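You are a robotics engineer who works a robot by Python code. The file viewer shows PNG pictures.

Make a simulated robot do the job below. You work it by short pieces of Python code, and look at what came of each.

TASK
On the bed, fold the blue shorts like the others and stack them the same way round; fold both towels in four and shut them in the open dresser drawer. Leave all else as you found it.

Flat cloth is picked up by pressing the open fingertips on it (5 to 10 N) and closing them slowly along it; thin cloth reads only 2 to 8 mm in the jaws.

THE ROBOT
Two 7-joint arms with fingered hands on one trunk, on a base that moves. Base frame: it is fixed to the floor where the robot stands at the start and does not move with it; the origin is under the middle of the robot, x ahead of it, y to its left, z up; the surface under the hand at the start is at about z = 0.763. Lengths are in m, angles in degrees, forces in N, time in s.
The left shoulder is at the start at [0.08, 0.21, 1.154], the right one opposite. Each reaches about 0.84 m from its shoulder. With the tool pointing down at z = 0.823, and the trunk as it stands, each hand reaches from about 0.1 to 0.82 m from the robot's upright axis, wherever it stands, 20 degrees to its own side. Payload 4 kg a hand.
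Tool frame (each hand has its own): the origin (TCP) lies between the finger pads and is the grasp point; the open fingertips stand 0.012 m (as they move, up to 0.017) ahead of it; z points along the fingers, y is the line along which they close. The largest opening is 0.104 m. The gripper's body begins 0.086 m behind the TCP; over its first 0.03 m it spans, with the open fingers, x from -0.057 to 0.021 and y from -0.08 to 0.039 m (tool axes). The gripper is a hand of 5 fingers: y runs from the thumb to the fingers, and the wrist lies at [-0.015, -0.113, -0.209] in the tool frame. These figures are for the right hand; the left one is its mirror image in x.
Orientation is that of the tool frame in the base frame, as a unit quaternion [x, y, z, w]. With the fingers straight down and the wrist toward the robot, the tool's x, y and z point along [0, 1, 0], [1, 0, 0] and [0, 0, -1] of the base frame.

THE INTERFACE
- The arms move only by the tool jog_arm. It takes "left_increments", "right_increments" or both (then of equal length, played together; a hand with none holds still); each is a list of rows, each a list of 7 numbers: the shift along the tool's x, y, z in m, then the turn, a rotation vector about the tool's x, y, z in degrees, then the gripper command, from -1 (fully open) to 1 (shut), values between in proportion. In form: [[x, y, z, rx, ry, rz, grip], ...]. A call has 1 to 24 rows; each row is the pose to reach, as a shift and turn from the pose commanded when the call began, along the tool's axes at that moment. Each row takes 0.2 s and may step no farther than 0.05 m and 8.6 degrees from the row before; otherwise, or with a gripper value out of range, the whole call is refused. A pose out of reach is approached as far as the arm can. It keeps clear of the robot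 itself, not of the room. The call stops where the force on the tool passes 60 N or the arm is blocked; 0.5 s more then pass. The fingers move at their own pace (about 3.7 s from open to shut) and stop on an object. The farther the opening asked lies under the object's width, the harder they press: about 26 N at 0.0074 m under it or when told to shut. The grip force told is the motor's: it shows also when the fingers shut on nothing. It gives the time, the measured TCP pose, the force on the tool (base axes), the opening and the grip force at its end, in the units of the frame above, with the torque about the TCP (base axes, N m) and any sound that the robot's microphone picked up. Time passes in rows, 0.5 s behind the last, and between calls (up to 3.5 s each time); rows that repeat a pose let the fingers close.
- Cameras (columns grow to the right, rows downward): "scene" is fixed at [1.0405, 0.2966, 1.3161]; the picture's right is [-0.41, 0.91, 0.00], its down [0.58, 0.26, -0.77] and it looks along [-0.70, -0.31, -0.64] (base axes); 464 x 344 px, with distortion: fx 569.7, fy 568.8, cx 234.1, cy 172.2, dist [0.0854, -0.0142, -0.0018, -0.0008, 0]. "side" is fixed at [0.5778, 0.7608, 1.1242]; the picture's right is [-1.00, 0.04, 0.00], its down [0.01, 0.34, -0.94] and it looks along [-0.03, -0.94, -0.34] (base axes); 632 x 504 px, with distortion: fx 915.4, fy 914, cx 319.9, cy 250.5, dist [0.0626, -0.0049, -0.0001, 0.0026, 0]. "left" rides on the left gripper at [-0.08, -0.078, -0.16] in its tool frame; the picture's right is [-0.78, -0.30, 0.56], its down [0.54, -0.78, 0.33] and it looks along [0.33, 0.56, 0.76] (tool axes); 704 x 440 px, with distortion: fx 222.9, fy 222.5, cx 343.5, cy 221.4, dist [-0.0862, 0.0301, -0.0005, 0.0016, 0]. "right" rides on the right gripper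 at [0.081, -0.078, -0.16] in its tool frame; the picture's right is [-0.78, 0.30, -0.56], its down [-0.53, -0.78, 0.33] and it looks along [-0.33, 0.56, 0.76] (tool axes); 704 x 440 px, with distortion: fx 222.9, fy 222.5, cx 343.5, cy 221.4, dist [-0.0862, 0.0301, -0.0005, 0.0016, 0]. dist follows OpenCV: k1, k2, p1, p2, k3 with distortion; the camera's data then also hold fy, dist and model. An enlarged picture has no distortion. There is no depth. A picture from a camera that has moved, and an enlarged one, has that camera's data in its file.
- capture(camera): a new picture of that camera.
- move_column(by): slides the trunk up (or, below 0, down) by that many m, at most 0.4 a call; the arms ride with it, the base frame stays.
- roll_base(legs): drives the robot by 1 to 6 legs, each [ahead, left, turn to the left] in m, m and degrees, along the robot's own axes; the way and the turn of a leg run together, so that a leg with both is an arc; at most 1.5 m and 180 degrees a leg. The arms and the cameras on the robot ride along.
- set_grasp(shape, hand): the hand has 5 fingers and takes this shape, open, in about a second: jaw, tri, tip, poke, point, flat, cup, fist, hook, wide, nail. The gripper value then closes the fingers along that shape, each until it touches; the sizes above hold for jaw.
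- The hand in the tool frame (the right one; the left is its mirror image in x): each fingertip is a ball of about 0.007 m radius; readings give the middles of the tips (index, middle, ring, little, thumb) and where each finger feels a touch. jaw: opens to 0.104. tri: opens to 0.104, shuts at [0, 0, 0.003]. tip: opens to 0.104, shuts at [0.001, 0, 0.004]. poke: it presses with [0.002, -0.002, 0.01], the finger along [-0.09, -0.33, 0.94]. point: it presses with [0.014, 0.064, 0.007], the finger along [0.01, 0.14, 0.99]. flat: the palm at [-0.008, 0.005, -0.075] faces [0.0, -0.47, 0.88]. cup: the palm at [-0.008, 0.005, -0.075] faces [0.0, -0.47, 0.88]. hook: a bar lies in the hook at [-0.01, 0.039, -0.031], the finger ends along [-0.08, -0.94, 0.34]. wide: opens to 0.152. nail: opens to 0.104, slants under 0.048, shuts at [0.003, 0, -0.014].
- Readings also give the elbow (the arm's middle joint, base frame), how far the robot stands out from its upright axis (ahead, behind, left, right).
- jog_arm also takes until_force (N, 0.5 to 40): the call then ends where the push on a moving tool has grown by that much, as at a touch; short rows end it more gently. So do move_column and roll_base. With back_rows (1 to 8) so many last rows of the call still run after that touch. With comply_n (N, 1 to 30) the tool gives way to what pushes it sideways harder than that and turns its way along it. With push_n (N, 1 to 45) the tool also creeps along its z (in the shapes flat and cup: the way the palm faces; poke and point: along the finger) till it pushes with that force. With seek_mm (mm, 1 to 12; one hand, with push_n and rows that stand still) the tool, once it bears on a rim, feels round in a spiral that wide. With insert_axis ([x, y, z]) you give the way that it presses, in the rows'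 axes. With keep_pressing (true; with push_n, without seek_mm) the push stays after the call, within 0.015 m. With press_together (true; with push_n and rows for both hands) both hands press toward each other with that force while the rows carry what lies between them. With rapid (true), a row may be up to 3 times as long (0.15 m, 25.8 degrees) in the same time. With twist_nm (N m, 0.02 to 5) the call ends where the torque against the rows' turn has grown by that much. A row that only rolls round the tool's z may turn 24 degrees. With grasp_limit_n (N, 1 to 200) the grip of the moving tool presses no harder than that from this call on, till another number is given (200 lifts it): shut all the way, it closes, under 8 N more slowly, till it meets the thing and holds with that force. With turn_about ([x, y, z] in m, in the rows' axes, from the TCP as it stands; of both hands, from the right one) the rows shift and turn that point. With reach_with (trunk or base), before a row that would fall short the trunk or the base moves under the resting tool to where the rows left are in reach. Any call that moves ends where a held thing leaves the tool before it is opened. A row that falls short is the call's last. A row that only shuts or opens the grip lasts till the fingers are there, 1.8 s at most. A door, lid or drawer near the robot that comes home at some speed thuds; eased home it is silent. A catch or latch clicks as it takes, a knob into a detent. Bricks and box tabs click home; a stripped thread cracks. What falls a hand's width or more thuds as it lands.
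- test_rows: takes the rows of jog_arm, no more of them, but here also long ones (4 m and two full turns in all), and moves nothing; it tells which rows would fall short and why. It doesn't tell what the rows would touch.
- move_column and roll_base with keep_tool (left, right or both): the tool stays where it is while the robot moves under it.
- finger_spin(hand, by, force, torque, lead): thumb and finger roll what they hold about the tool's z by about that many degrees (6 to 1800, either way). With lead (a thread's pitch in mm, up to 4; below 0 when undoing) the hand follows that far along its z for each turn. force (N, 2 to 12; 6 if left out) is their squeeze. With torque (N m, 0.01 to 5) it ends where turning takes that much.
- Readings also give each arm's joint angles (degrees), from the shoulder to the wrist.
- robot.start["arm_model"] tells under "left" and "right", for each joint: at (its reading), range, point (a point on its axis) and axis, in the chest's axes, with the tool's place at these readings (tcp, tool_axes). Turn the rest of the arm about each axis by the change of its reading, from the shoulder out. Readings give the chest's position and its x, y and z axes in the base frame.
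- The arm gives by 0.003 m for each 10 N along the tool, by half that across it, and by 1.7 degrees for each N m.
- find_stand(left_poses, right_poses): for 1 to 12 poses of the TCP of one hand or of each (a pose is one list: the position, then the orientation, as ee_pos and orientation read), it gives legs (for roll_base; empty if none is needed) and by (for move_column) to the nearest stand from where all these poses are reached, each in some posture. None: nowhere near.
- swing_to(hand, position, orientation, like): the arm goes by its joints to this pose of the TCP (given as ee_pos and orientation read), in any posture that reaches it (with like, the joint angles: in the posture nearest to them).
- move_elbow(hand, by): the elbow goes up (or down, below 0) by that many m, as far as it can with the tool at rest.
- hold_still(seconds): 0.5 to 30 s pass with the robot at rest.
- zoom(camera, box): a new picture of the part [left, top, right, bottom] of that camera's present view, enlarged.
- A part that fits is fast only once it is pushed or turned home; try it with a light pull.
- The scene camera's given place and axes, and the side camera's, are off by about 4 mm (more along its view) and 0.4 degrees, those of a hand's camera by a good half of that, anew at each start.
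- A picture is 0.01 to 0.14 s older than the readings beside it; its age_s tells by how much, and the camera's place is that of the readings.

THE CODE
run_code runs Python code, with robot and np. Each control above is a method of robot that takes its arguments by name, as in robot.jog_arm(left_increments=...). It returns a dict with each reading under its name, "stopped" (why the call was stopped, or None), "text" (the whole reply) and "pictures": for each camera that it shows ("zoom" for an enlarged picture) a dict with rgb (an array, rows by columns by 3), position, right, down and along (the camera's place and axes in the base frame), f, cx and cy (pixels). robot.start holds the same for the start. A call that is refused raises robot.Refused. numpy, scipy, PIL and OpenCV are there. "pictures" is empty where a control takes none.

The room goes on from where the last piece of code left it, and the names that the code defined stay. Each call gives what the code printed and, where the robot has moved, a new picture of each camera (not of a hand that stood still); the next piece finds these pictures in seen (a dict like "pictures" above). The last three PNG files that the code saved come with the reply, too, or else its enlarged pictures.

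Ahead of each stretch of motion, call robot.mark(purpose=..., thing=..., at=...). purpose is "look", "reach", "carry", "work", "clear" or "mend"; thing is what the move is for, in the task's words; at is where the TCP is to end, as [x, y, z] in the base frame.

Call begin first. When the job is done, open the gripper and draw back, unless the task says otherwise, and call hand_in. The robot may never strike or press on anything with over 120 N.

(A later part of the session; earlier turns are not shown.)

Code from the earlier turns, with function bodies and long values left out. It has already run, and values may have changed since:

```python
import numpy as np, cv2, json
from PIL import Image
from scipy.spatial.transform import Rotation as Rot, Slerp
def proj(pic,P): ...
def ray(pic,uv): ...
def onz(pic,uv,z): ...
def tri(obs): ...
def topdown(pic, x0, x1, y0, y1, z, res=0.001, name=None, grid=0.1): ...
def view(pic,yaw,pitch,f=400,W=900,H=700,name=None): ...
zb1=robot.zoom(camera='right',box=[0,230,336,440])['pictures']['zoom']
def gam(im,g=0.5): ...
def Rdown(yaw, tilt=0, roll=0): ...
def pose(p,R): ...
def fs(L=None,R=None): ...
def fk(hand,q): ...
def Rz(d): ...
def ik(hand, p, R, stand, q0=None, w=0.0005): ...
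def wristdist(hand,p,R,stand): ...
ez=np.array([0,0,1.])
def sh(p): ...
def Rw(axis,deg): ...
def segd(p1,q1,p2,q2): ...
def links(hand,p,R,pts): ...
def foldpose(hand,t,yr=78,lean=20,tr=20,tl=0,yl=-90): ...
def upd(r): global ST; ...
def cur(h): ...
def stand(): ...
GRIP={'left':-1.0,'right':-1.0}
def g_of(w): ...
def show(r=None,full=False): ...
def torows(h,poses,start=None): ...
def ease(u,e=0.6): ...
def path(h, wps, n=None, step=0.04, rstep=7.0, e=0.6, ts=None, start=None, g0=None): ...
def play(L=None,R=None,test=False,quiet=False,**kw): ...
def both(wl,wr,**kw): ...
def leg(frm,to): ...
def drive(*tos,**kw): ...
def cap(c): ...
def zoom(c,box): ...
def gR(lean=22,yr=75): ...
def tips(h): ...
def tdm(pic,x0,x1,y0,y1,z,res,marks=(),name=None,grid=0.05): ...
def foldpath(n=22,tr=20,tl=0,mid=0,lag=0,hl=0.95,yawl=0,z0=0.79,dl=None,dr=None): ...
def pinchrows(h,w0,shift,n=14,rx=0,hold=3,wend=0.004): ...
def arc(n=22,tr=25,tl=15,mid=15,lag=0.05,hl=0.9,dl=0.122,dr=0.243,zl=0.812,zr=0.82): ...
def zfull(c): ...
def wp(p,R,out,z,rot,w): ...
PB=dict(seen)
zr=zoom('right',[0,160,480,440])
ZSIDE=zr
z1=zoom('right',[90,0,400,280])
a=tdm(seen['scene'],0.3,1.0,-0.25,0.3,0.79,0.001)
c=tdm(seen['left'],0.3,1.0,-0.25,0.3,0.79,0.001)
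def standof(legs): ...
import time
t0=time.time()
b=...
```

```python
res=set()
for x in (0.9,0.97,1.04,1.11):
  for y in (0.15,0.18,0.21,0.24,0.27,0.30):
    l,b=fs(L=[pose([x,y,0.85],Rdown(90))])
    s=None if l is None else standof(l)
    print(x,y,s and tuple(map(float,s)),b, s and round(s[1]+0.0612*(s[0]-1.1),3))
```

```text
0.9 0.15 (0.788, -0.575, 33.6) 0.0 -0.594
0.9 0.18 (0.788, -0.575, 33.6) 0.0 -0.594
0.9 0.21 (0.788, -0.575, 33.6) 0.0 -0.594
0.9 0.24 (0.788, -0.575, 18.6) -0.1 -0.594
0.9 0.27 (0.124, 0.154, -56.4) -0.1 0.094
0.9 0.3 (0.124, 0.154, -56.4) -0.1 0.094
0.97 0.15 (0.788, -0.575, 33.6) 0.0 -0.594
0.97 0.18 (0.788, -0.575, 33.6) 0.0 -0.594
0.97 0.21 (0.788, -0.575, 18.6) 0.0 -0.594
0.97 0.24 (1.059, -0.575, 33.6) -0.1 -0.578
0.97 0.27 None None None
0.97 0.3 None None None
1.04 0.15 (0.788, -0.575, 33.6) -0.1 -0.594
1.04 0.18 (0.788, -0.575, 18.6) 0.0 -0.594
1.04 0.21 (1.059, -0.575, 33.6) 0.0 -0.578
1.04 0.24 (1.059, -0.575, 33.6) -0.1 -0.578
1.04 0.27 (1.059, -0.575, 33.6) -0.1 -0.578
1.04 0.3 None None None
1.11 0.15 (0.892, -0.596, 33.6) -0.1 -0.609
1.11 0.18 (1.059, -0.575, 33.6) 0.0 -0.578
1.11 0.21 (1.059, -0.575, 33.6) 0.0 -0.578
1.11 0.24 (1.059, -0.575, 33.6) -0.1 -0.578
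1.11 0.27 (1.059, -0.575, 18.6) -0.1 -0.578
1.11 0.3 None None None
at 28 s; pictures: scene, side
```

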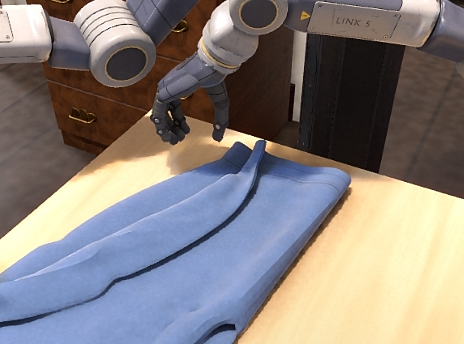

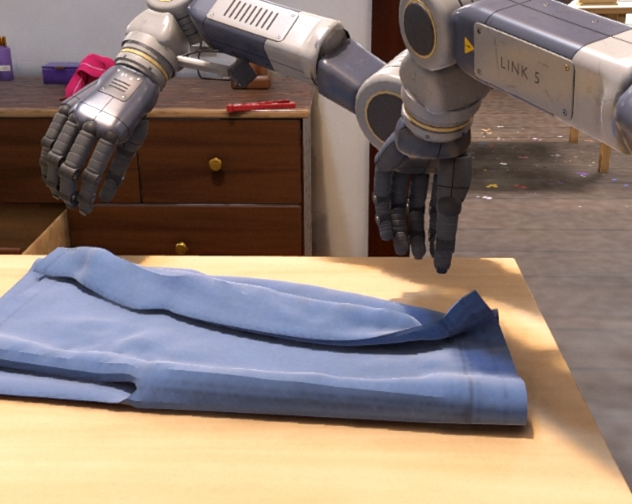

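```python
nrm=Rz(-117)@[1,0,0]
RK=Rdown(63,tilt=-20)
tipl=np.array([-0.008,0.052,0.0045])   # fingertips in the tool frame at 0.09 opening
def at_tip(pt,R=RK,tl=tipl): return np.array(pt)-R@tl
e0=np.array([0.578,0.062,0.791])
s0=e0-0.028*nrm
robot.mark(purpose='mend',thing='blue shorts',at=list(at_tip(s0)))
wr=[(np.array([0.72,-0.12,0.89]),None,None),(at_tip(s0+[0,0,0.07]),RK,g_of(0.09)),(at_tip(s0+[0,0,0.012]),RK,None)]
wl=[(np.array([0.44,0.08,0.885]),Rdown(-70),None),(np.array([0.37,0.30,0.89]),Rdown(-10),None),(np.array([0.31,0.39,0.88]),Rdown(35),g_of(0.055))]
L=path('left',wl,n=24);R=path('right',wr,n=24)
for P,h in ((L,'left'),(R,'right')):
    pp=[(*cur(h),0)]+P;print(max(np.linalg.norm(a[0]-b[0]) for a,b in zip(pp,pp[1:])),max(np.degrees(Rot.from_matrix(a[1].T@b[1]).magnitude()) for a,b in zip(pp,pp[1:])))
t=play(L,R,test=True)
if 'every row' in t['text']: play(L,R);print(tips('right').round(3))
```

```text
0.027855372959330084 7.030459820655044
0.02980285496598466 3.314604059285435
every row is in reach
left fingertips at the last pose, as now bent (base frame): [[0.335, 0.401, 0.877], [0.325, 0.415, 0.877], [0.317, 0.429, 0.88], [0.31, 0.442, 0.893], [0.287, 0.374, 0.878]]
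right fingertips at the last pose, as now bent (base frame): [[0.567, 0.072, 0.812], [0.582, 0.064, 0.812], [0.598, 0.058, 0.816], [0.614, 0.056, 0.826], [0.549, 0.024, 0.832]]
t 33.3 stopped None base [0.1237, 0.1542, 33.6] chest z 1.1544
  left [0.3102, 0.3903, 0.8823] F [-0.2, -0.3, 0.8] w 0.0535 gf 0.1 q [23.0, -20.0, -67.5, 143.5, -41.6, -98.4, 19.3] elb [0.003, 0.298, 0.8751]
  right [0.5612, 0.048, 0.8253] F [0.2, -0.9, 1.9] w 0.0884 gf 0.1 q [104.9, 33.8, -82.6, 120.2, 48.2, -104.1, -28.7] elb [0.346, -0.132, 0.904]
   | left joints allow a turn about the tool's z of: [0.0, -40.0]
   | right joints allow a turn about the tool's z of: [120.0, -190.0]
[[0.577 0.093 0.804]
 [0.592 0.086 0.804]
 [0.609 0.08  0.807]
 [0.624 0.077 0.822]
 [0.539 0.002 0.84 ]]
at 33 s; pictures: scene, right, left, side
```

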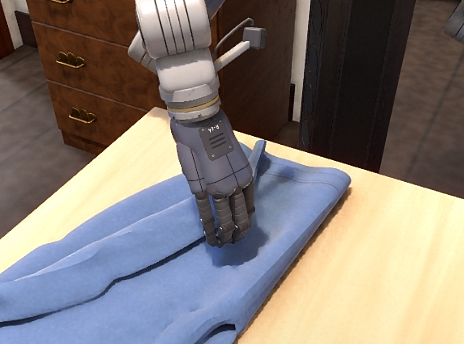

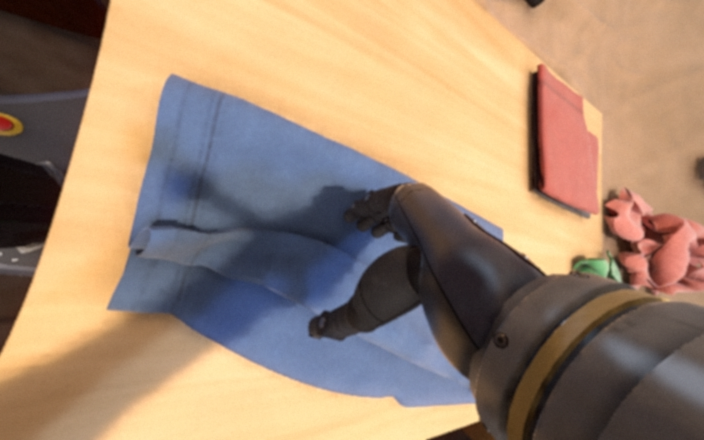

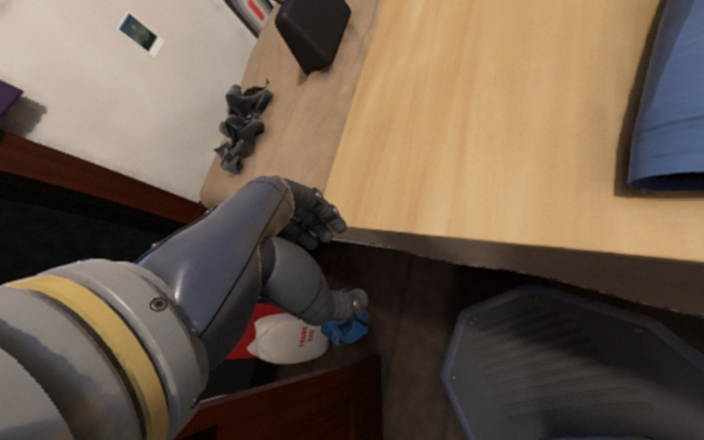

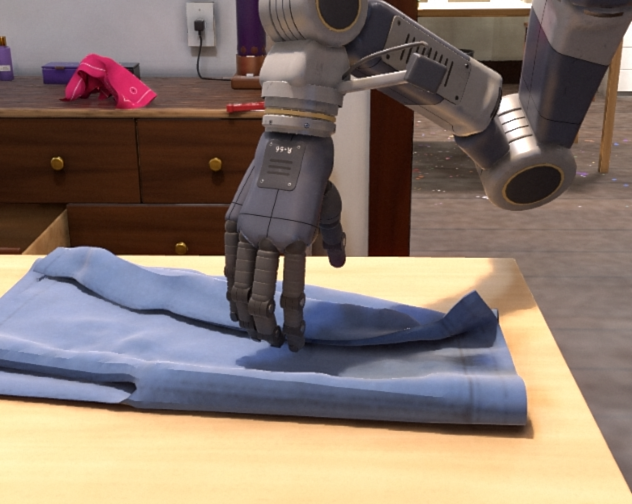

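```python
ZRED2=zoom('right',[500,50,640,230])
tdm(ZRED2,0.92,1.35,0.1,0.55,0.80,0.0006,name='a.png')
robot.mark(purpose='mend',thing='blue shorts',at=list(at_tip(e0+0.17*nrm+[0,0,0.045])))
wr=[(at_tip(e0-0.02*nrm),None,None),(at_tip(e0+0.03*nrm),None,None),(at_tip(e0+0.07*nrm+[0,0,0.014]),None,None),(at_tip(e0+0.12*nrm+[0,0,0.018]),None,None),(at_tip(e0+0.175*nrm+[0,0,0.05]),None,None)]
R=path('right',wr,step=0.014,e=0.3);print(len(R))
t=play(None,R,test=True)
if 'every row' in t['text']: play(None,R)
```

```text
17
right hand would fall short: row 7, 8, 9, 10, 11, 12, 13, 14, 15, 16, 17 (row 7: the arm would meet the robot's body; short by 0.005 m and 0.0 degrees; another posture of the arm reaches the last pose; with reach_with the robot looks for a place from which the rows are in reach)
right fingertips at the last pose, as now bent (base frame): [[0.486, -0.087, 0.841], [0.501, -0.095, 0.841], [0.517, -0.101, 0.845], [0.533, -0.103, 0.86], [0.448, -0.178, 0.878]]
at 33 s; pictures: scene, side, a.png
```

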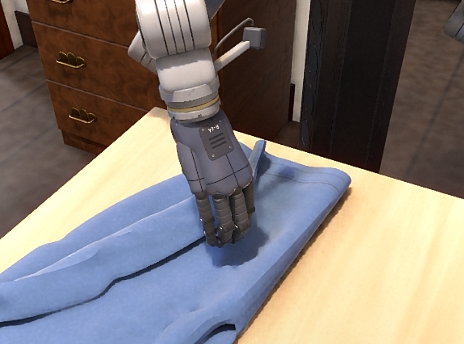

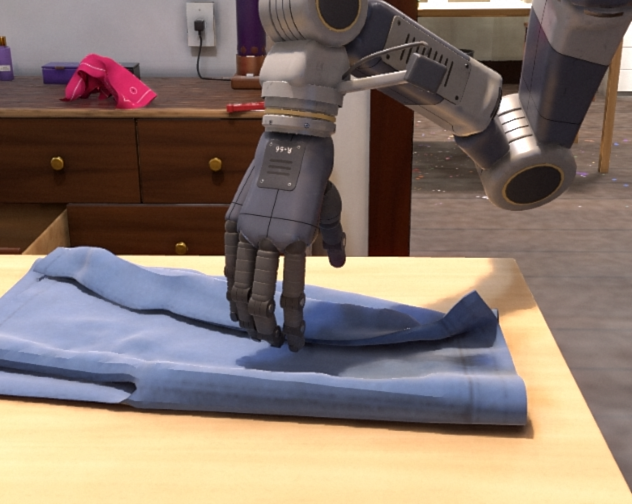

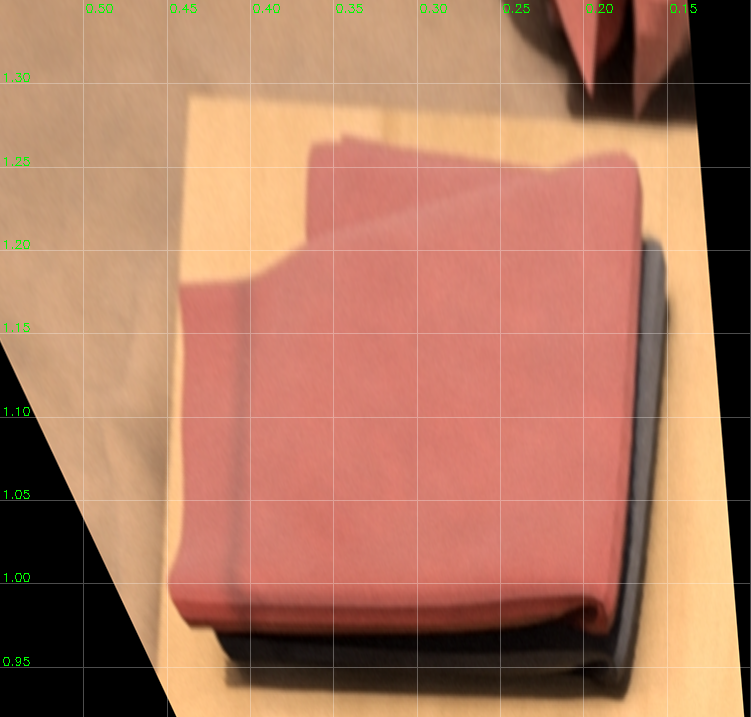

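```python
def rake(dirang,dyaw,dtilt=0):
    n2=Rz(dirang)@[1,0,0]
    def W(s,dz,u):
        R=Rdown(63+dyaw*u,tilt=-20+dtilt*u);return (at_tip(s0+s*n2+[0,0,dz],R),R,None)
    return path('right',[W(0.008,0,0),W(0.06,0,.3),W(0.105,0.014,.55),W(0.16,0.018,.8),W(0.215,0.05,1)],step=0.015,e=0.3)
for a in [(-100,0,0),(-95,0,0),(-100,15,0),(-100,-15,0),(-90,10,0)]:
    print(a);R=rake(*a);t=robot.test_rows(right_increments=torows('right',R));print(t['text'].split('\n')[0][:200])
```

```text
(-100, 0, 0)
right hand would fall short: row 7, 8, 9, 10, 11, 12, 13, 14, 15, 16 (row 7: the arm would meet the robot's body; short by 0.015 m and 0.0 degrees; another posture of the arm reaches the last pose; wi
(-95, 0, 0)
right hand would fall short: row 7, 8, 9, 10, 11, 12, 13, 14, 15, 16 (row 7: the arm would meet the robot's body; short by 0.009 m and 0.0 degrees; another posture of the arm reaches the last pose; wi
(-100, 15, 0)
right hand would fall short: row 8, 9, 10, 11, 12, 13, 14, 15, 16, 17 (row 8: the arm would meet the robot's body; short by 0.014 m and 1.0 degrees; another posture of the arm reaches the last pose; w
(-100, -15, 0)
right hand would fall short: row 7, 8, 9, 10, 11, 12, 13, 14, 15, 16 (row 7: the arm would meet the robot's body; short by 0.013 m and 1.0 degrees; another posture of the arm reaches the last pose; wi
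(-90, 10, 0)
right hand would fall short: row 8, 9, 10, 11, 12, 13, 14, 15, 16, 17 (row 8: the arm would meet the robot's body; short by 0.005 m and 0.0 degrees; another posture of the arm reaches the last pose; w
at 33 s; pictures: scene, side
```

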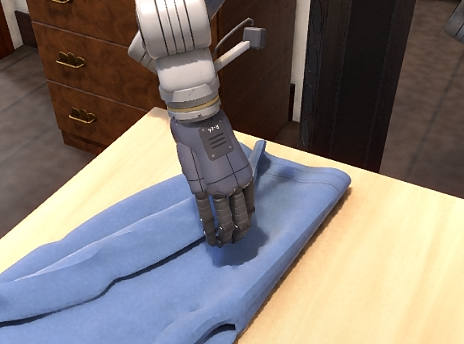

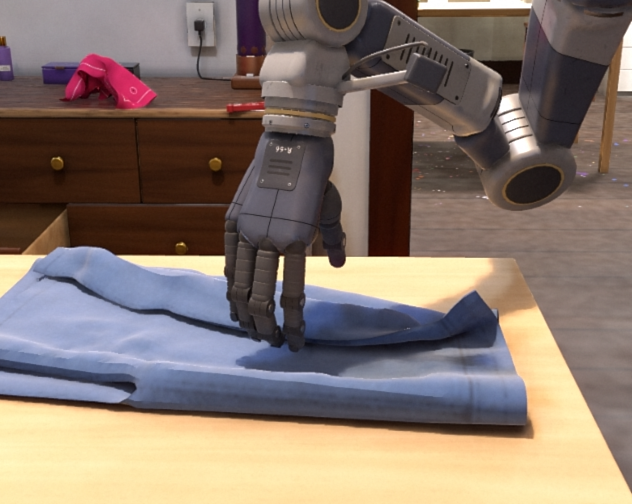

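```python
n2=Rz(-100)@[1,0,0]
def W(s,dz,dy):
    R=Rdown(63+dy,tilt=-20);return (at_tip(s0+s*n2+[0,0,dz],R),R,None)
for smax in (0.08,0.072,0.065,0.058):
    R=path('right',[W(0.006,0,0),W(smax-0.022,0,5),W(smax,0.013,8)],step=0.011,e=0.3)
    t=robot.test_rows(right_increments=torows('right',R));print(smax,t['text'].split('\n')[0][:120])
    if 'every row' in t['text']:
        play(None,R);print(tips('right').round(3));break
```

```text
0.08 every row is in reach
t 36.3 stopped None base [0.1237, 0.1542, 33.6] chest z 1.1535
  left [0.3098, 0.3896, 0.8817] F [-0.2, -0.6, -1.1] w 0.0535 gf 0.0 q [23.1, -19.9, -67.7, 143.5, -41.6, -98.6, 19.2] elb [0.003, 0.298, 0.874]
  right [0.5537, -0.0343, 0.8265] F [-0.9, -0.6, 0.7] w 0.0884 gf 0.0 q [106.6, 101.9, -121.3, 117.1, 98.5, -42.6, -36.6] elb [0.38, -0.254, 1.226]
   | right joints allow a turn about the tool's z of: [0.0, -180.0]
[[ 0.564  0.013  0.805]
 [ 0.58   0.007  0.805]
 [ 0.597  0.003  0.808]
 [ 0.612  0.003  0.824]
 [ 0.538 -0.083  0.841]]
at 36 s; pictures: scene, right, side
```

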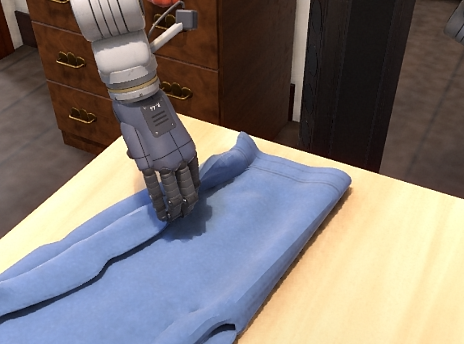

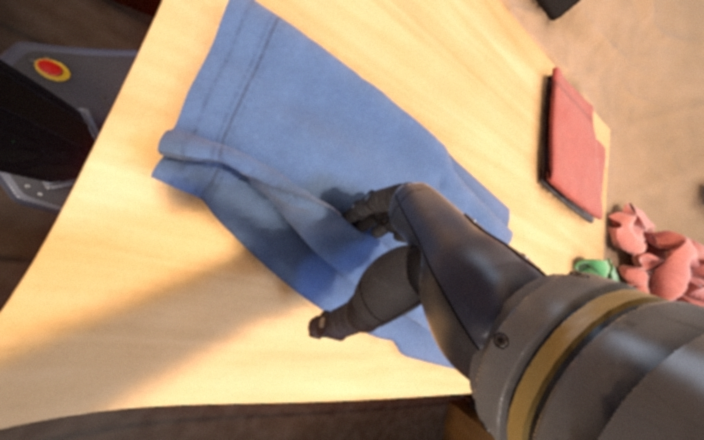

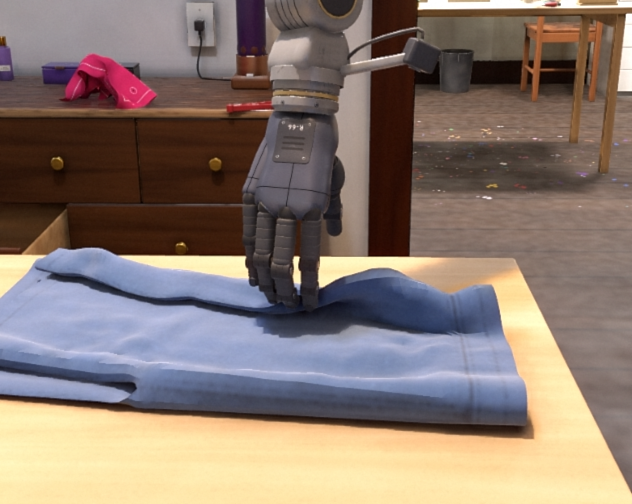

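```python
robot.mark(purpose='mend',thing='blue shorts',at=[0.31,-0.36,0.827])
drive((0.14,0.08,-13))
```

```text
t 39.0 stopped None base [0.1482, 0.0907, -12.5] chest z 1.1536
  left [0.4364, 0.1172, 0.8819] F [-0.1, -0.9, -0.7] w 0.0535 gf 0.0 q [23.1, -19.9, -67.6, 143.6, -41.5, -98.5, 19.2] elb [0.157, 0.273, 0.874]
  right [0.3019, -0.3533, 0.8267] F [-0.2, 1.0, 0.6] w 0.0884 gf 0.0 q [106.4, 101.8, -121.2, 117.0, 98.4, -42.7, -36.4] elb [0.023, -0.382, 1.225]
at 39 s; pictures: scene, right, left, side
```

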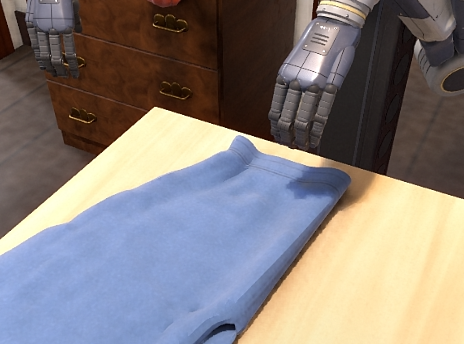

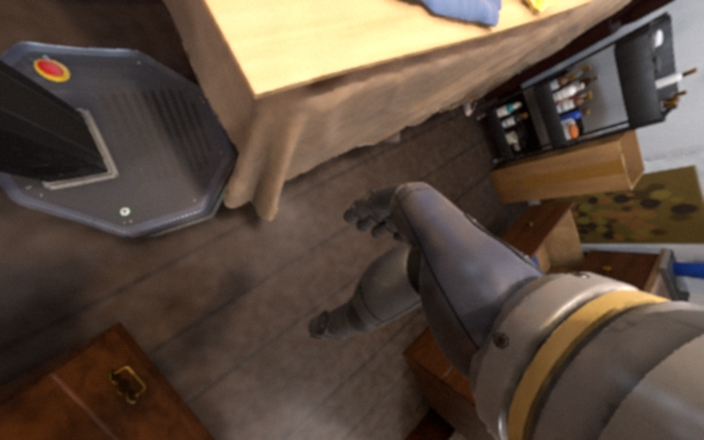

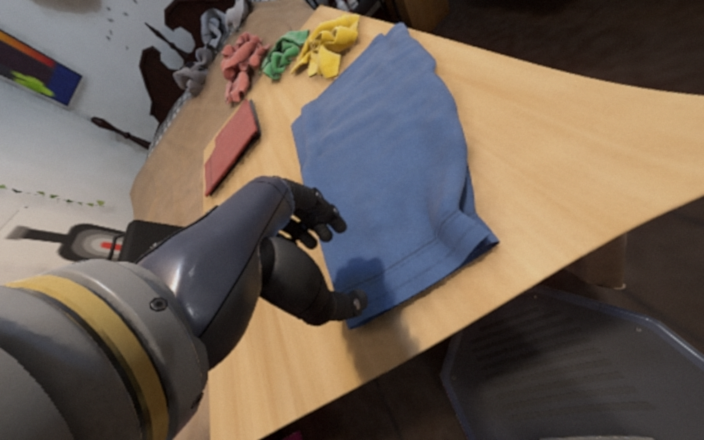

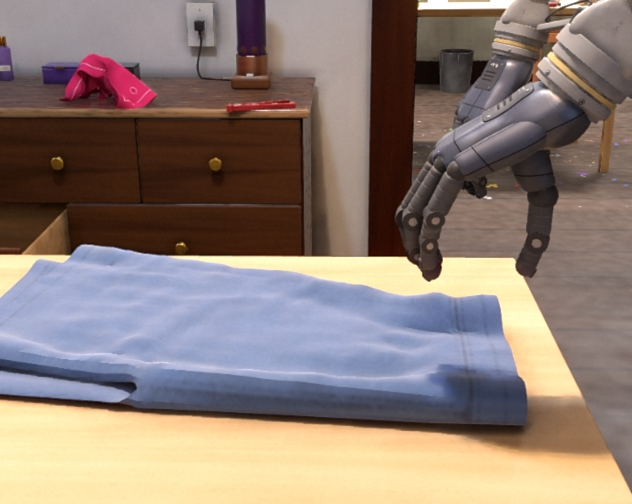

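```python
PC=dict(seen)
zl=zoom('left',[270,0,520,340]);ZL3=zl
a=tdm(seen['scene'],0.3,1.0,-0.25,0.3,0.783,0.001);b=tdm(zl,0.3,1.0,-0.25,0.3,0.783,0.001)
Image.fromarray(np.hstack([a,b])).save('a.png')
Image.fromarray(gam(topdown(seen['right'],-0.6,2.4,-2.0,0.4,0.0,0.003,None,0.2),0.6)).save('b.png')
zw=zoom('left',[330,170,520,340]);Image.fromarray(zw['rgb']).save('c.png')
```

```text
at 39 s; pictures: a.png, b.png, c.png
```

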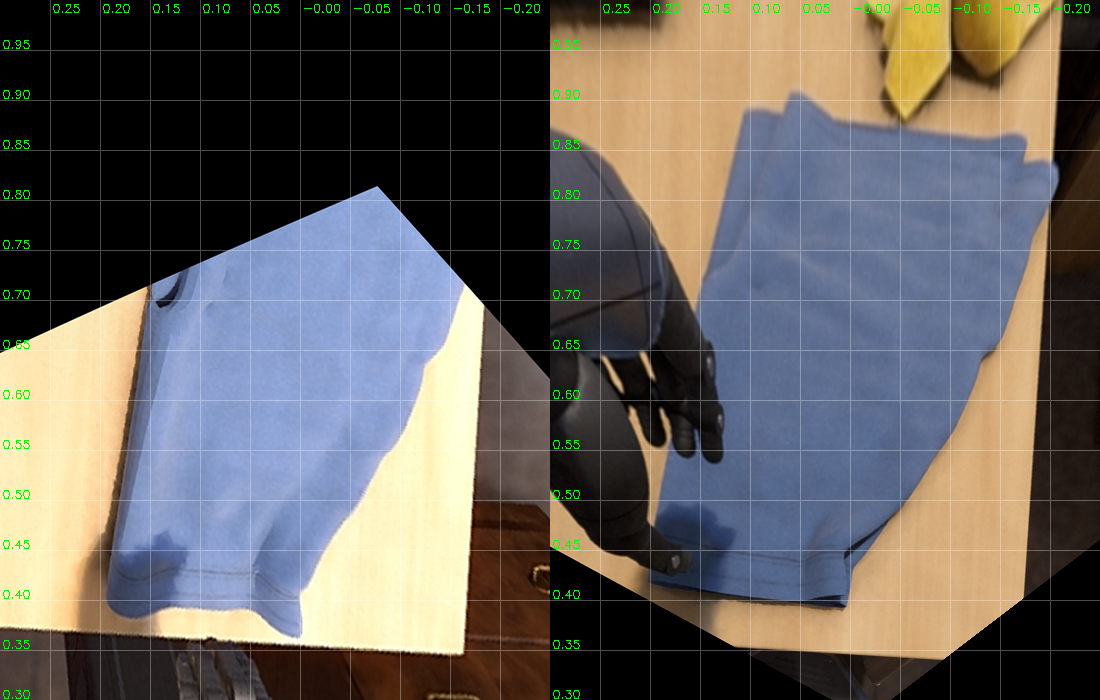

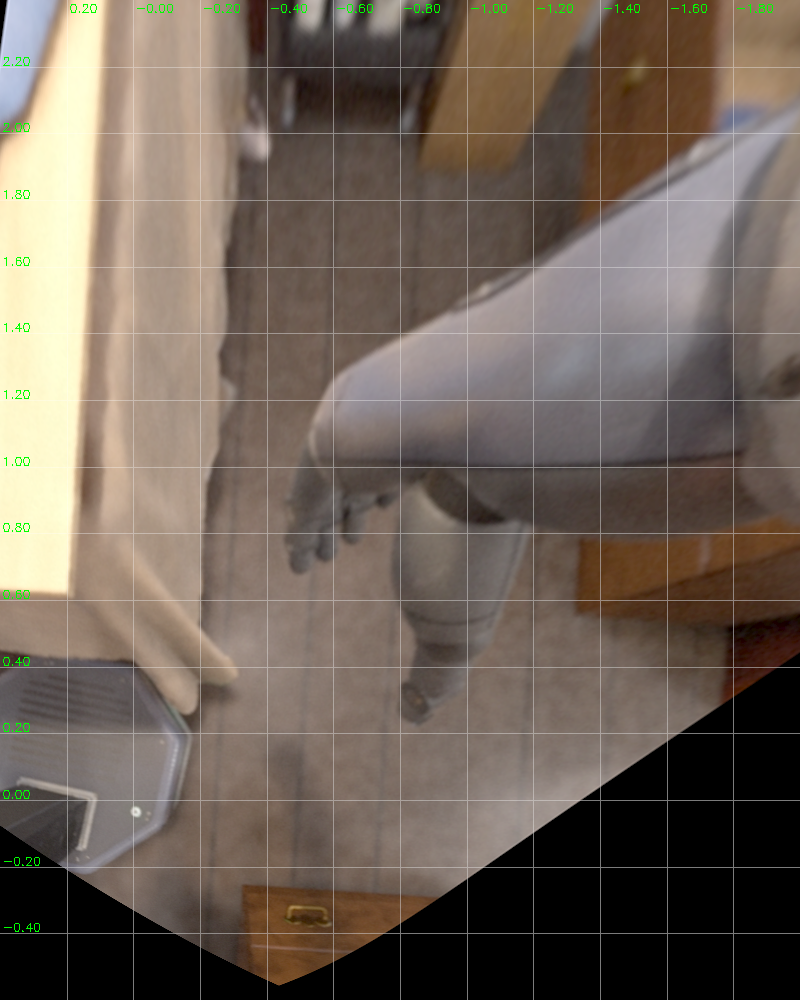

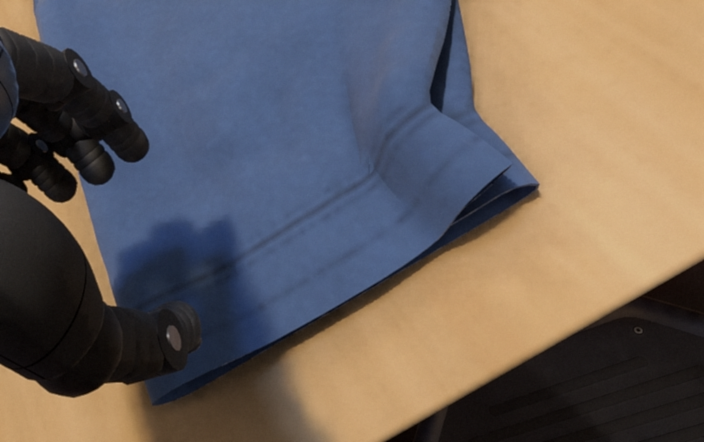

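```python
print('flute1',tri([(zb1,(479,281)),(PC['right'],(231,208))]))
print('chest corner',tri([(PB['left'],(599,111)),(PC['right'],(120,323))]))
print('chest handle',tri([(PB['left'],(577,50)),(PC['right'],(128,384))]))
print('dresser corner',tri([(PB['left'],(332,103)),(PC['right'],(404,352))]))
z1=zoom('left',[280,10,450,160]);Image.fromarray(z1['rgb']).save('a.png')
z2=zoom('right',[100,60,420,280]);Image.fromarray(gam(z2['rgb'],0.7)).save('b.png')
z3=zoom('side',[0,220,250,420]);Image.fromarray(z3['rgb']).save('c.png')
```

```text
flute1 (array([ 0.26147986, -0.20281116,  0.2159863 ]), array([0.0067, 0.0067]))
chest corner (array([-0.25302784, -0.3297784 ,  0.012061  ]), array([0.0053, 0.0053]))
chest handle (array([-0.24246094, -0.48160938,  0.18238329]), array([0.0028, 0.0028]))
dresser corner (array([ 0.54437474, -1.2491201 ,  0.07928572]), array([0.0004, 0.0004]))
at 39 s; pictures: a.png, b.png, c.png
```

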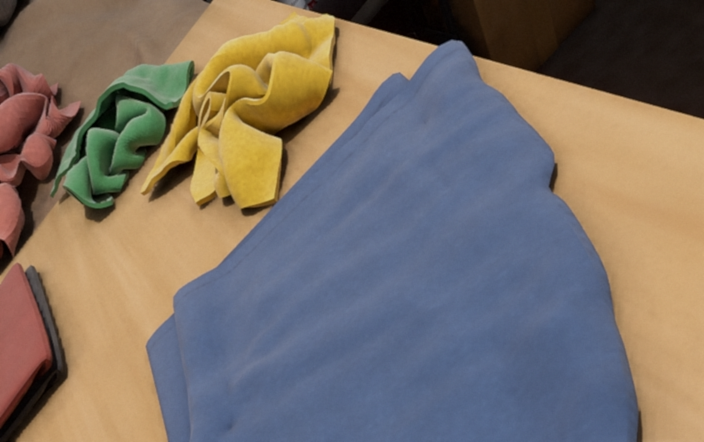

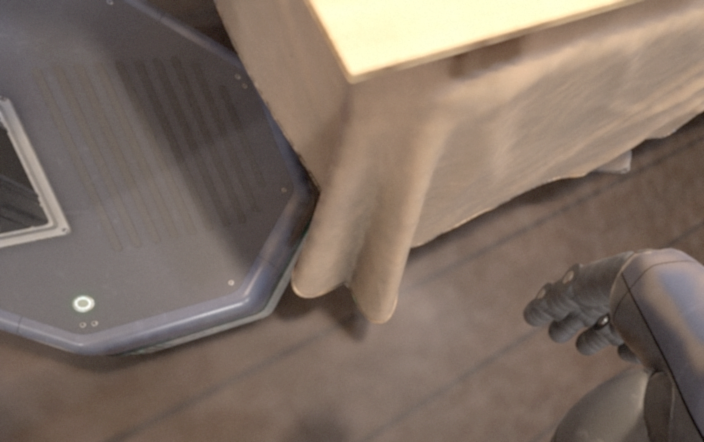

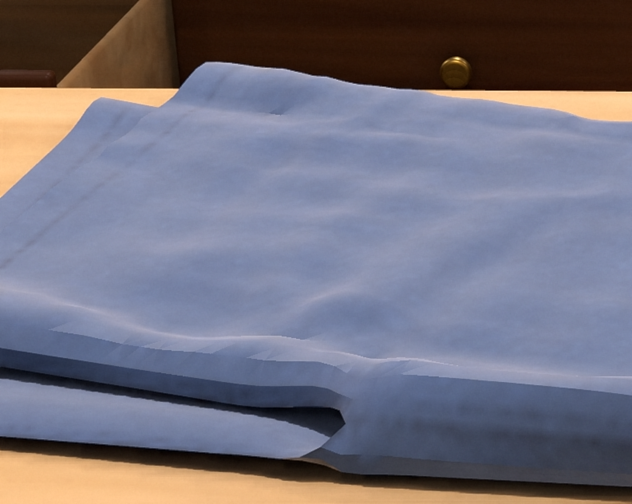

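```python
u_=Rz(-8)@[1,0,0];v_=Rz(-8)@[0,1,0]
edge=np.array([0.405,0.095,0])
pg=edge+u_*(0.011+0.032)+ez*0.797
RLg=Rdown(-8)
robot.mark(purpose='reach',thing='blue shorts',at=[*pg[:2],0.79])
L=path('left',[(pg+[0,0,0.03],RLg,g_of(0.05)),(pg,None,None)],step=0.02)
# test the whole fold too
A=[(pg+u_*0.205*(1-np.cos(th))+ez*(0.18*np.sin(th)+0.005),Rdown(-8,tilt=-10*th/np.pi),1) for th in np.linspace(0.2,np.pi,14)]
t=play(L+A,None,test=True)
if 'every row' in t['text']:
    play(L,None);print(tips('left').round(3))
    zl=zoom('left',[270,170,520,380]);Image.fromarray(gam(tdm(zl,0.35,0.6,-0.05,0.25,0.783,0.0005,tips('left')),0.7)).save('a.png')
```

```text
every row is in reach
left fingertips at the last pose, as now bent (base frame): [[0.885, 0.022, 0.792], [0.888, 0.039, 0.792], [0.891, 0.056, 0.796], [0.898, 0.069, 0.807], [0.819, 0.037, 0.805]]
t 41.2 stopped None base [0.1482, 0.0906, -12.5] chest z 1.1536
  left [0.4479, 0.0893, 0.7966] F [0.1, -0.2, 0.5] w 0.0509 gf 0.1 q [15.2, -30.0, -51.1, 128.5, -41.4, -74.2, 28.4] elb [0.106, 0.283, 0.9]
  right [0.3016, -0.3539, 0.8264] F [-0.8, 1.3, 1.2] w 0.0884 gf 0.0 q [106.4, 101.8, -121.2, 117.0, 98.5, -42.7, -36.4] elb [0.023, -0.382, 1.225]
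   | left joints allow a turn about the tool's z of: [110.0, -20.0]
[[0.479 0.079 0.792]
 [0.482 0.096 0.793]
 [0.484 0.112 0.797]
 [0.487 0.126 0.809]
 [0.416 0.094 0.794]]
at 41 s; pictures: scene, left, side, a.png
```

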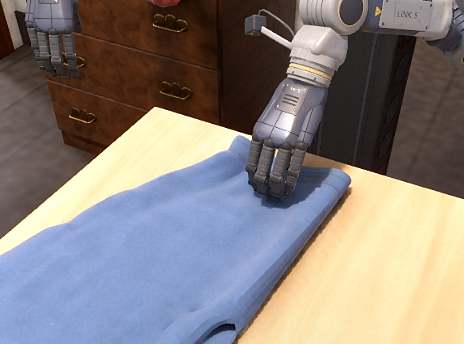

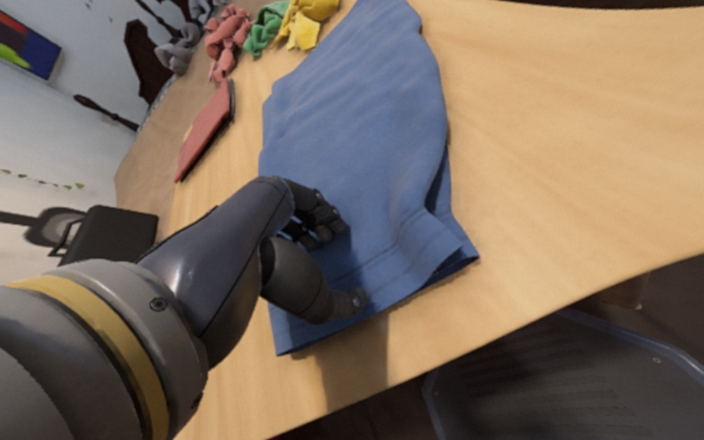

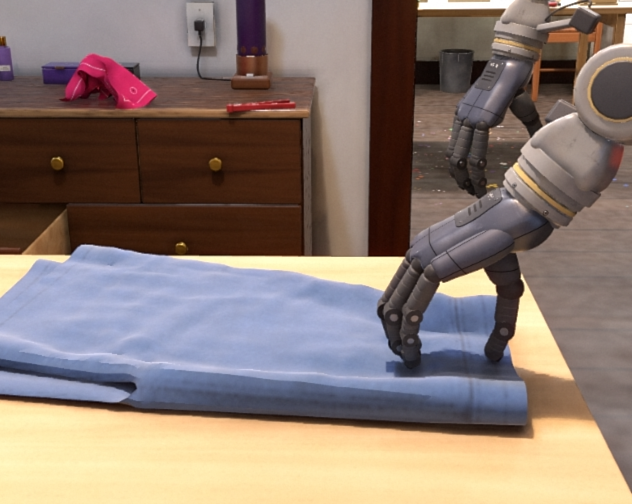

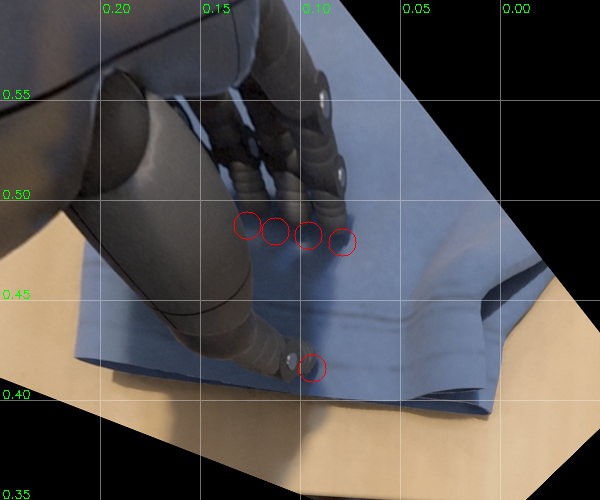

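```python
def pinch(hands,w0,shift,dz=0.004,rx=0,push=8,nset=5,n=13,**kw):
    a={}
    for h in hands:
        s=shift[h] if isinstance(shift,dict) else shift;r_=rx[h] if isinstance(rx,dict) else rx
        rows=[[0,0,dz*min(1,(i+1)/2),r_*min(1,(i+1)/2),0,0,GRIP[h]] for i in range(nset)]
        rows+=[[0,s*i/n,dz,r_,0,0,g_of(w0+(0.004-w0)*i/n)] for i in range(1,n+1)]
        rows+=[[0,s,dz,r_,0,0,1.0]]*3
        a[h+'_increments']=rows
    r=upd(robot.jog_arm(**a,push_n=push,**kw))
    for h in hands: GRIP[h]=1.0
    show(r)
    for h in hands: print(h,r[h+'_fingertips'])
    return r
pinch(['left'],0.05,0.01,rx=-1.5)
robot.mark(purpose='work',thing='blue shorts',at=[0.865,0.035,0.81])
pl,Rl=cur('left');PG=pl.copy()
play(path('left',[(pl+u_*0.005+[0,0,0.045],None,None)],n=4),None)
zl=zoom('left',[250,170,520,380]);zs=zoom('side',[340,230,600,440])
```

```text
t 47.7 stopped None base [0.1482, 0.0907, -12.5] chest z 1.1536
  left [0.4584, 0.0882, 0.789] F [-1.2, 2.3, 8.7] w 0.0079 gf 25.9 q [14.7, -29.7, -49.0, 126.6, -41.2, -70.5, 29.3] elb [0.107, 0.284, 0.9]
  right [0.3012, -0.3537, 0.8266] F [-0.3, 0.6, 1.3] w 0.0884 gf 0.0 q [106.4, 101.8, -121.2, 117.0, 98.5, -42.7, -36.4] elb [0.023, -0.382, 1.225]
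   | left_mean force: [-1.28, 1.37, 8.51]
   | right_mean force: [-0.28, 0.55, 1.22]
   | left joints allow a turn about the tool's z of: [110.0, -30.0]
left [[-0.0083, 0.0106, 0.0036], [0.0104, 0.0103, 0.002], [0.0281, 0.0078, 0.0008], [0.0416, 0.009, -0.0125], [-0.0023, -0.0012, 0.0004]]
t 49.4 stopped None base [0.1482, 0.0906, -12.5] chest z 1.1536
  left [0.4636, 0.0867, 0.8309] F [-0.6, 0.5, -2.1] w 0.0067 gf 26.2 q [19.5, -21.6, -59.3, 131.4, -40.4, -84.5, 27.8] elb [0.147, 0.277, 0.879]
  right [0.3018, -0.3539, 0.8264] F [-0.4, 0.6, 1.2] w 0.0884 gf 0.0 q [106.4, 101.8, -121.2, 117.0, 98.5, -42.7, -36.4] elb [0.023, -0.382, 1.225]
   | left joints allow a turn about the tool's z of: [280.0, -50.0]
at 49 s; pictures: scene, left, side, 148_zoom.png, 149_zoom.png
```

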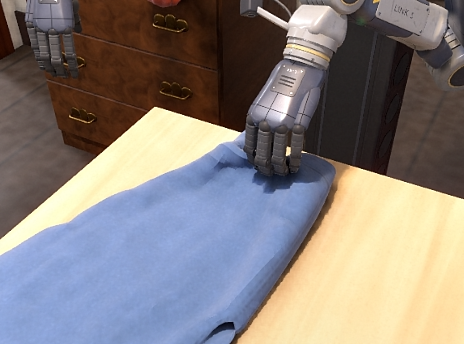

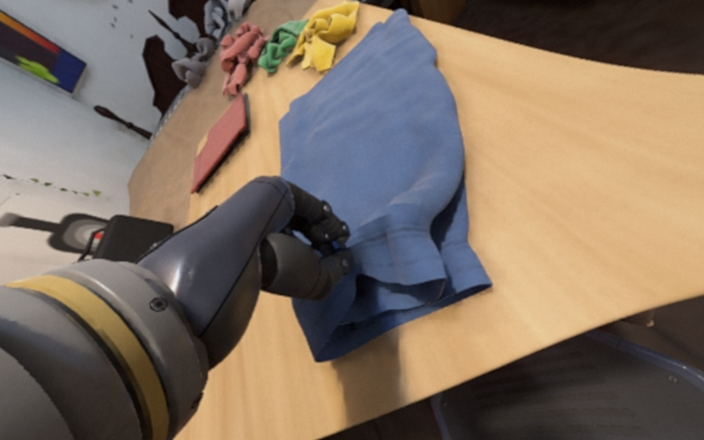

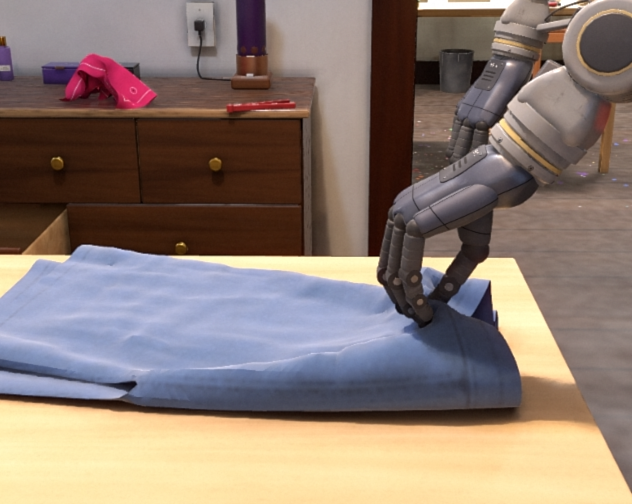

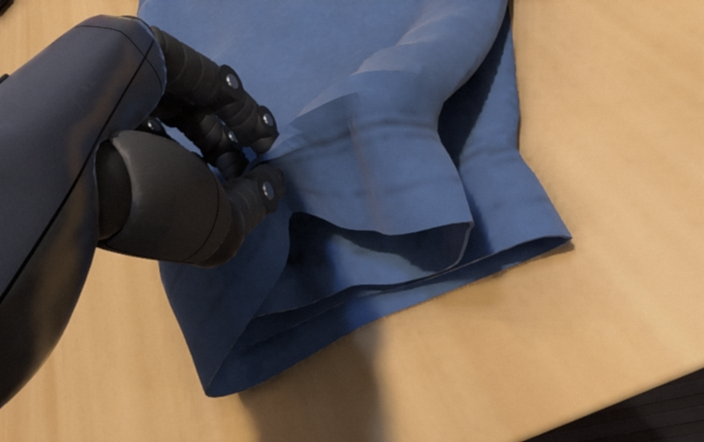

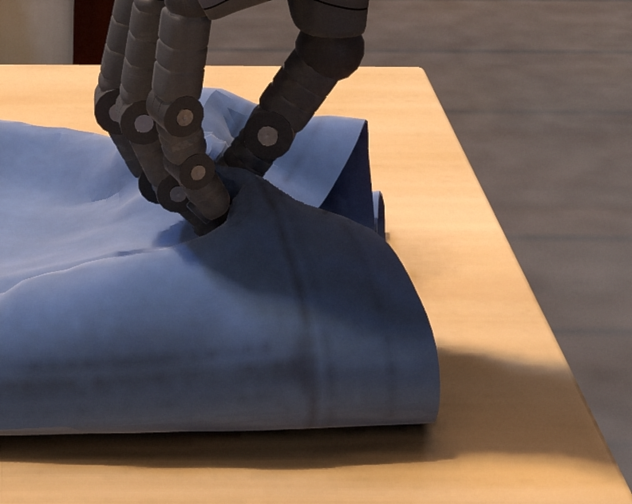

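```python
robot.mark(purpose='mend',thing='blue shorts',at=[0.36,0.10,0.80])
pl,Rl=cur('left')
L=path('left',[(np.array([0.450,0.091,0.801]),None,None),(np.array([0.415,0.096,0.797]),None,None)],step=0.009)
t=play(L,None,test=True)
if 'every row' in t['text']:
    play(L,None)
    zl=zoom('left',[250,0,560,400]);a=tdm(seen['scene'],0.28,0.95,-0.25,0.3,0.783,0.001);b=tdm(zl,0.28,0.95,-0.25,0.3,0.783,0.001)
    Image.fromarray(np.hstack([a,b])).save('a.png')
```

```text
every row is in reach
left fingertips at the last pose, as now bent (base frame): [[0.424, 0.087, 0.793], [0.426, 0.106, 0.794], [0.425, 0.123, 0.796], [0.428, 0.137, 0.809], [0.414, 0.094, 0.798]]
t 51.6 stopped None base [0.1482, 0.0906, -12.5] chest z 1.1536
  left [0.4146, 0.0961, 0.7968] F [2.2, 0.0, -0.3] w 0.0067 gf 25.9 q [6.9, -39.7, -47.7, 131.0, -49.6, -67.6, 34.2] elb [0.068, 0.309, 0.931]
  right [0.3017, -0.3539, 0.8264] F [-0.5, 0.5, 1.2] w 0.0884 gf 0.2 q [106.4, 101.8, -121.2, 117.0, 98.5, -42.7, -36.4] elb [0.023, -0.382, 1.225]
   | left joints allow a turn about the tool's z of: [110.0, -20.0]
at 52 s; pictures: scene, left, side, a.png
```

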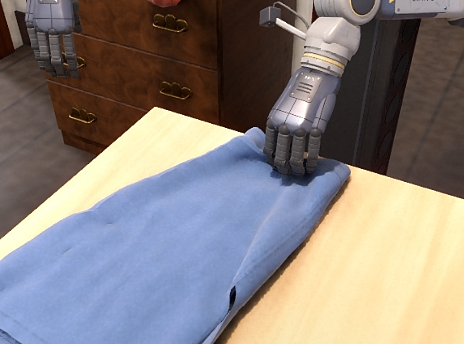

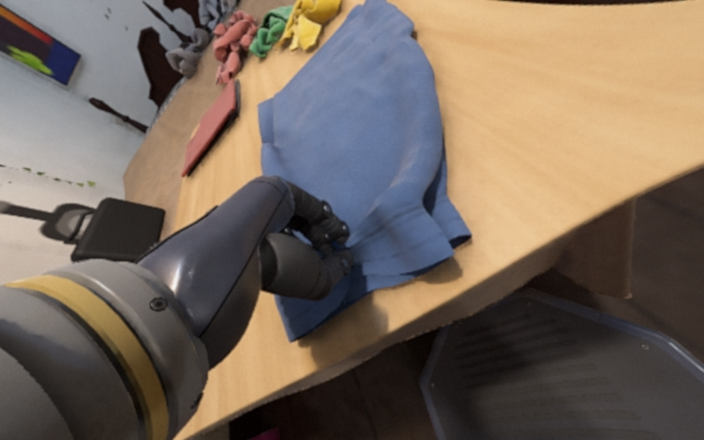

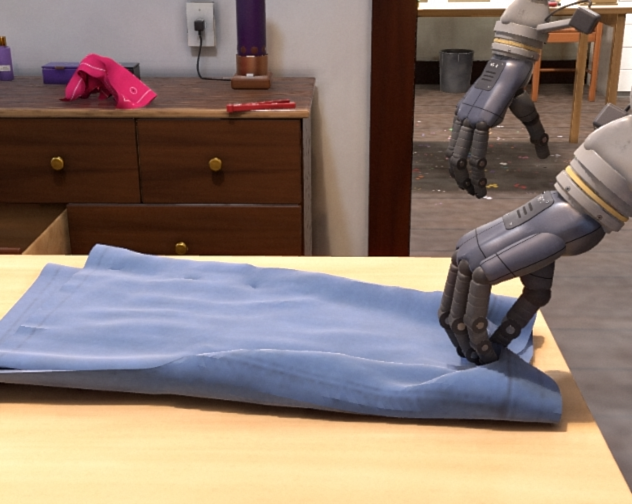

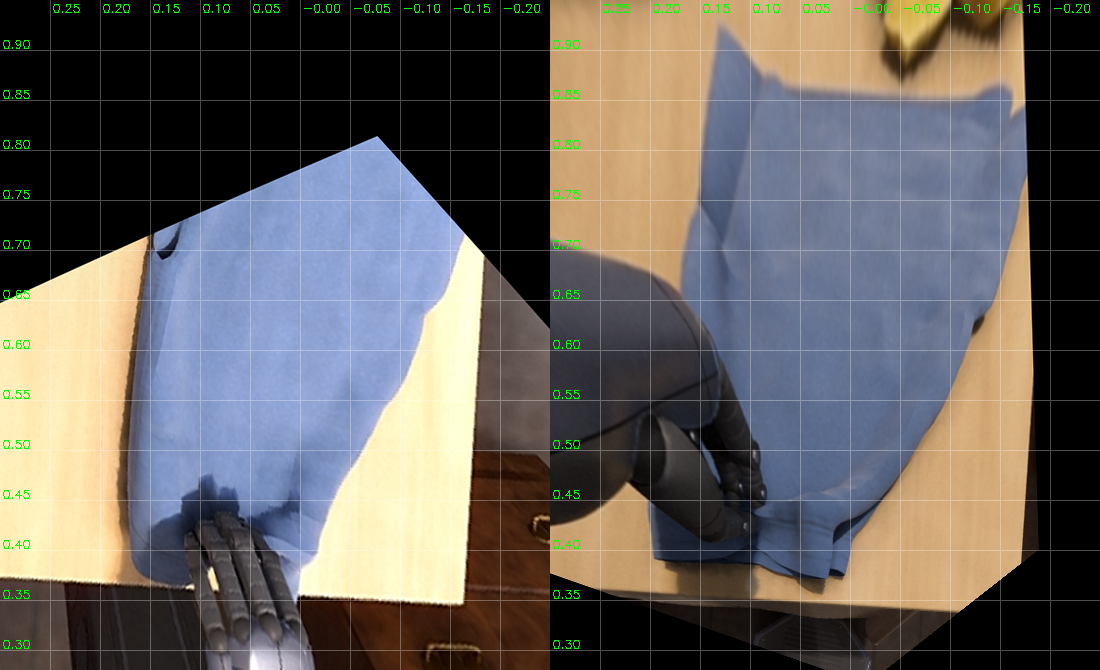

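```python
z1=zoom('scene',[130,180,370,344]);z2=zoom('side',[0,290,300,450]);z3=zoom('left',[230,60,340,190])
```

```text
at 52 s; pictures: 155_zoom.png, 156_zoom.png, 157_zoom.png
```

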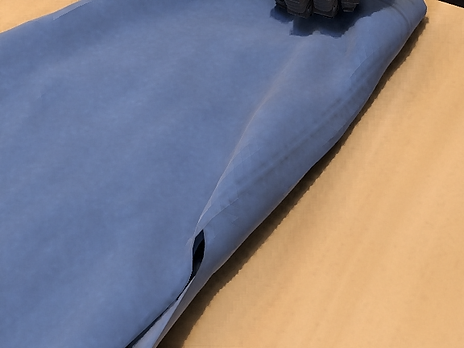

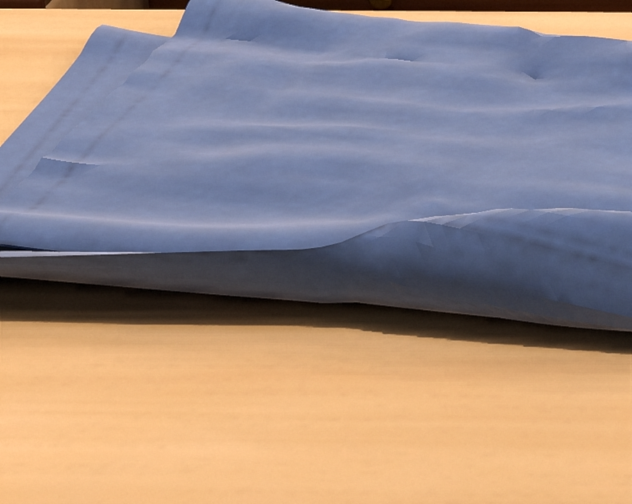

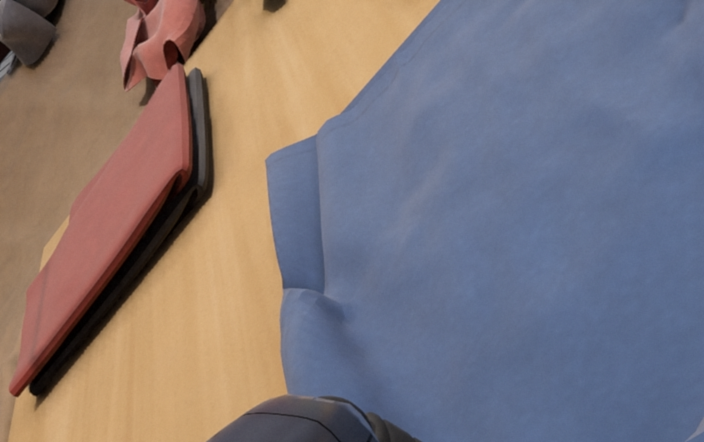

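```python
import os,time
print(os.listdir('.')[-8:])
print(onz(seen['left'],[(470,237),(452,258),(442,185)],0.783).round(3))
robot.mark(purpose='mend',thing='blue shorts',at=[0.43,-0.02,0.79])
drive((0.05,0.0,-12),keep_tool='left')
zc=zoom('scene',[170,100,330,220])
Image.fromarray(tdm(zc,0.3,0.6,-0.15,0.15,0.778,0.0005)).save('a.png')
```

```text
['.new', 'a.png', '.mark', 'c.png', '.shown', 'printed.txt', 'pics', 'b.png']
[[ 0.375  0.007  0.783]
 [ 0.37   0.027  0.783]
 [ 0.423 -0.006  0.783]]
t 55.3 stopped None base [0.0431, -0.0008, -11.6] chest z 1.1536
  left [0.4128, 0.0972, 0.7966] F [1.5, -0.9, 1.5] w 0.0067 gf 26.4 q [12.7, -24.5, -18.1, 132.1, -11.2, -70.0, 5.1] elb [0.025, 0.191, 0.889]
  right [0.2072, -0.4427, 0.8262] F [-0.4, -0.2, 1.5] w 0.0884 gf 0.0 q [106.4, 101.8, -121.2, 117.0, 98.5, -42.7, -36.4] elb [-0.07, -0.474, 1.225]
at 55 s; pictures: scene, right, side, a.png
```

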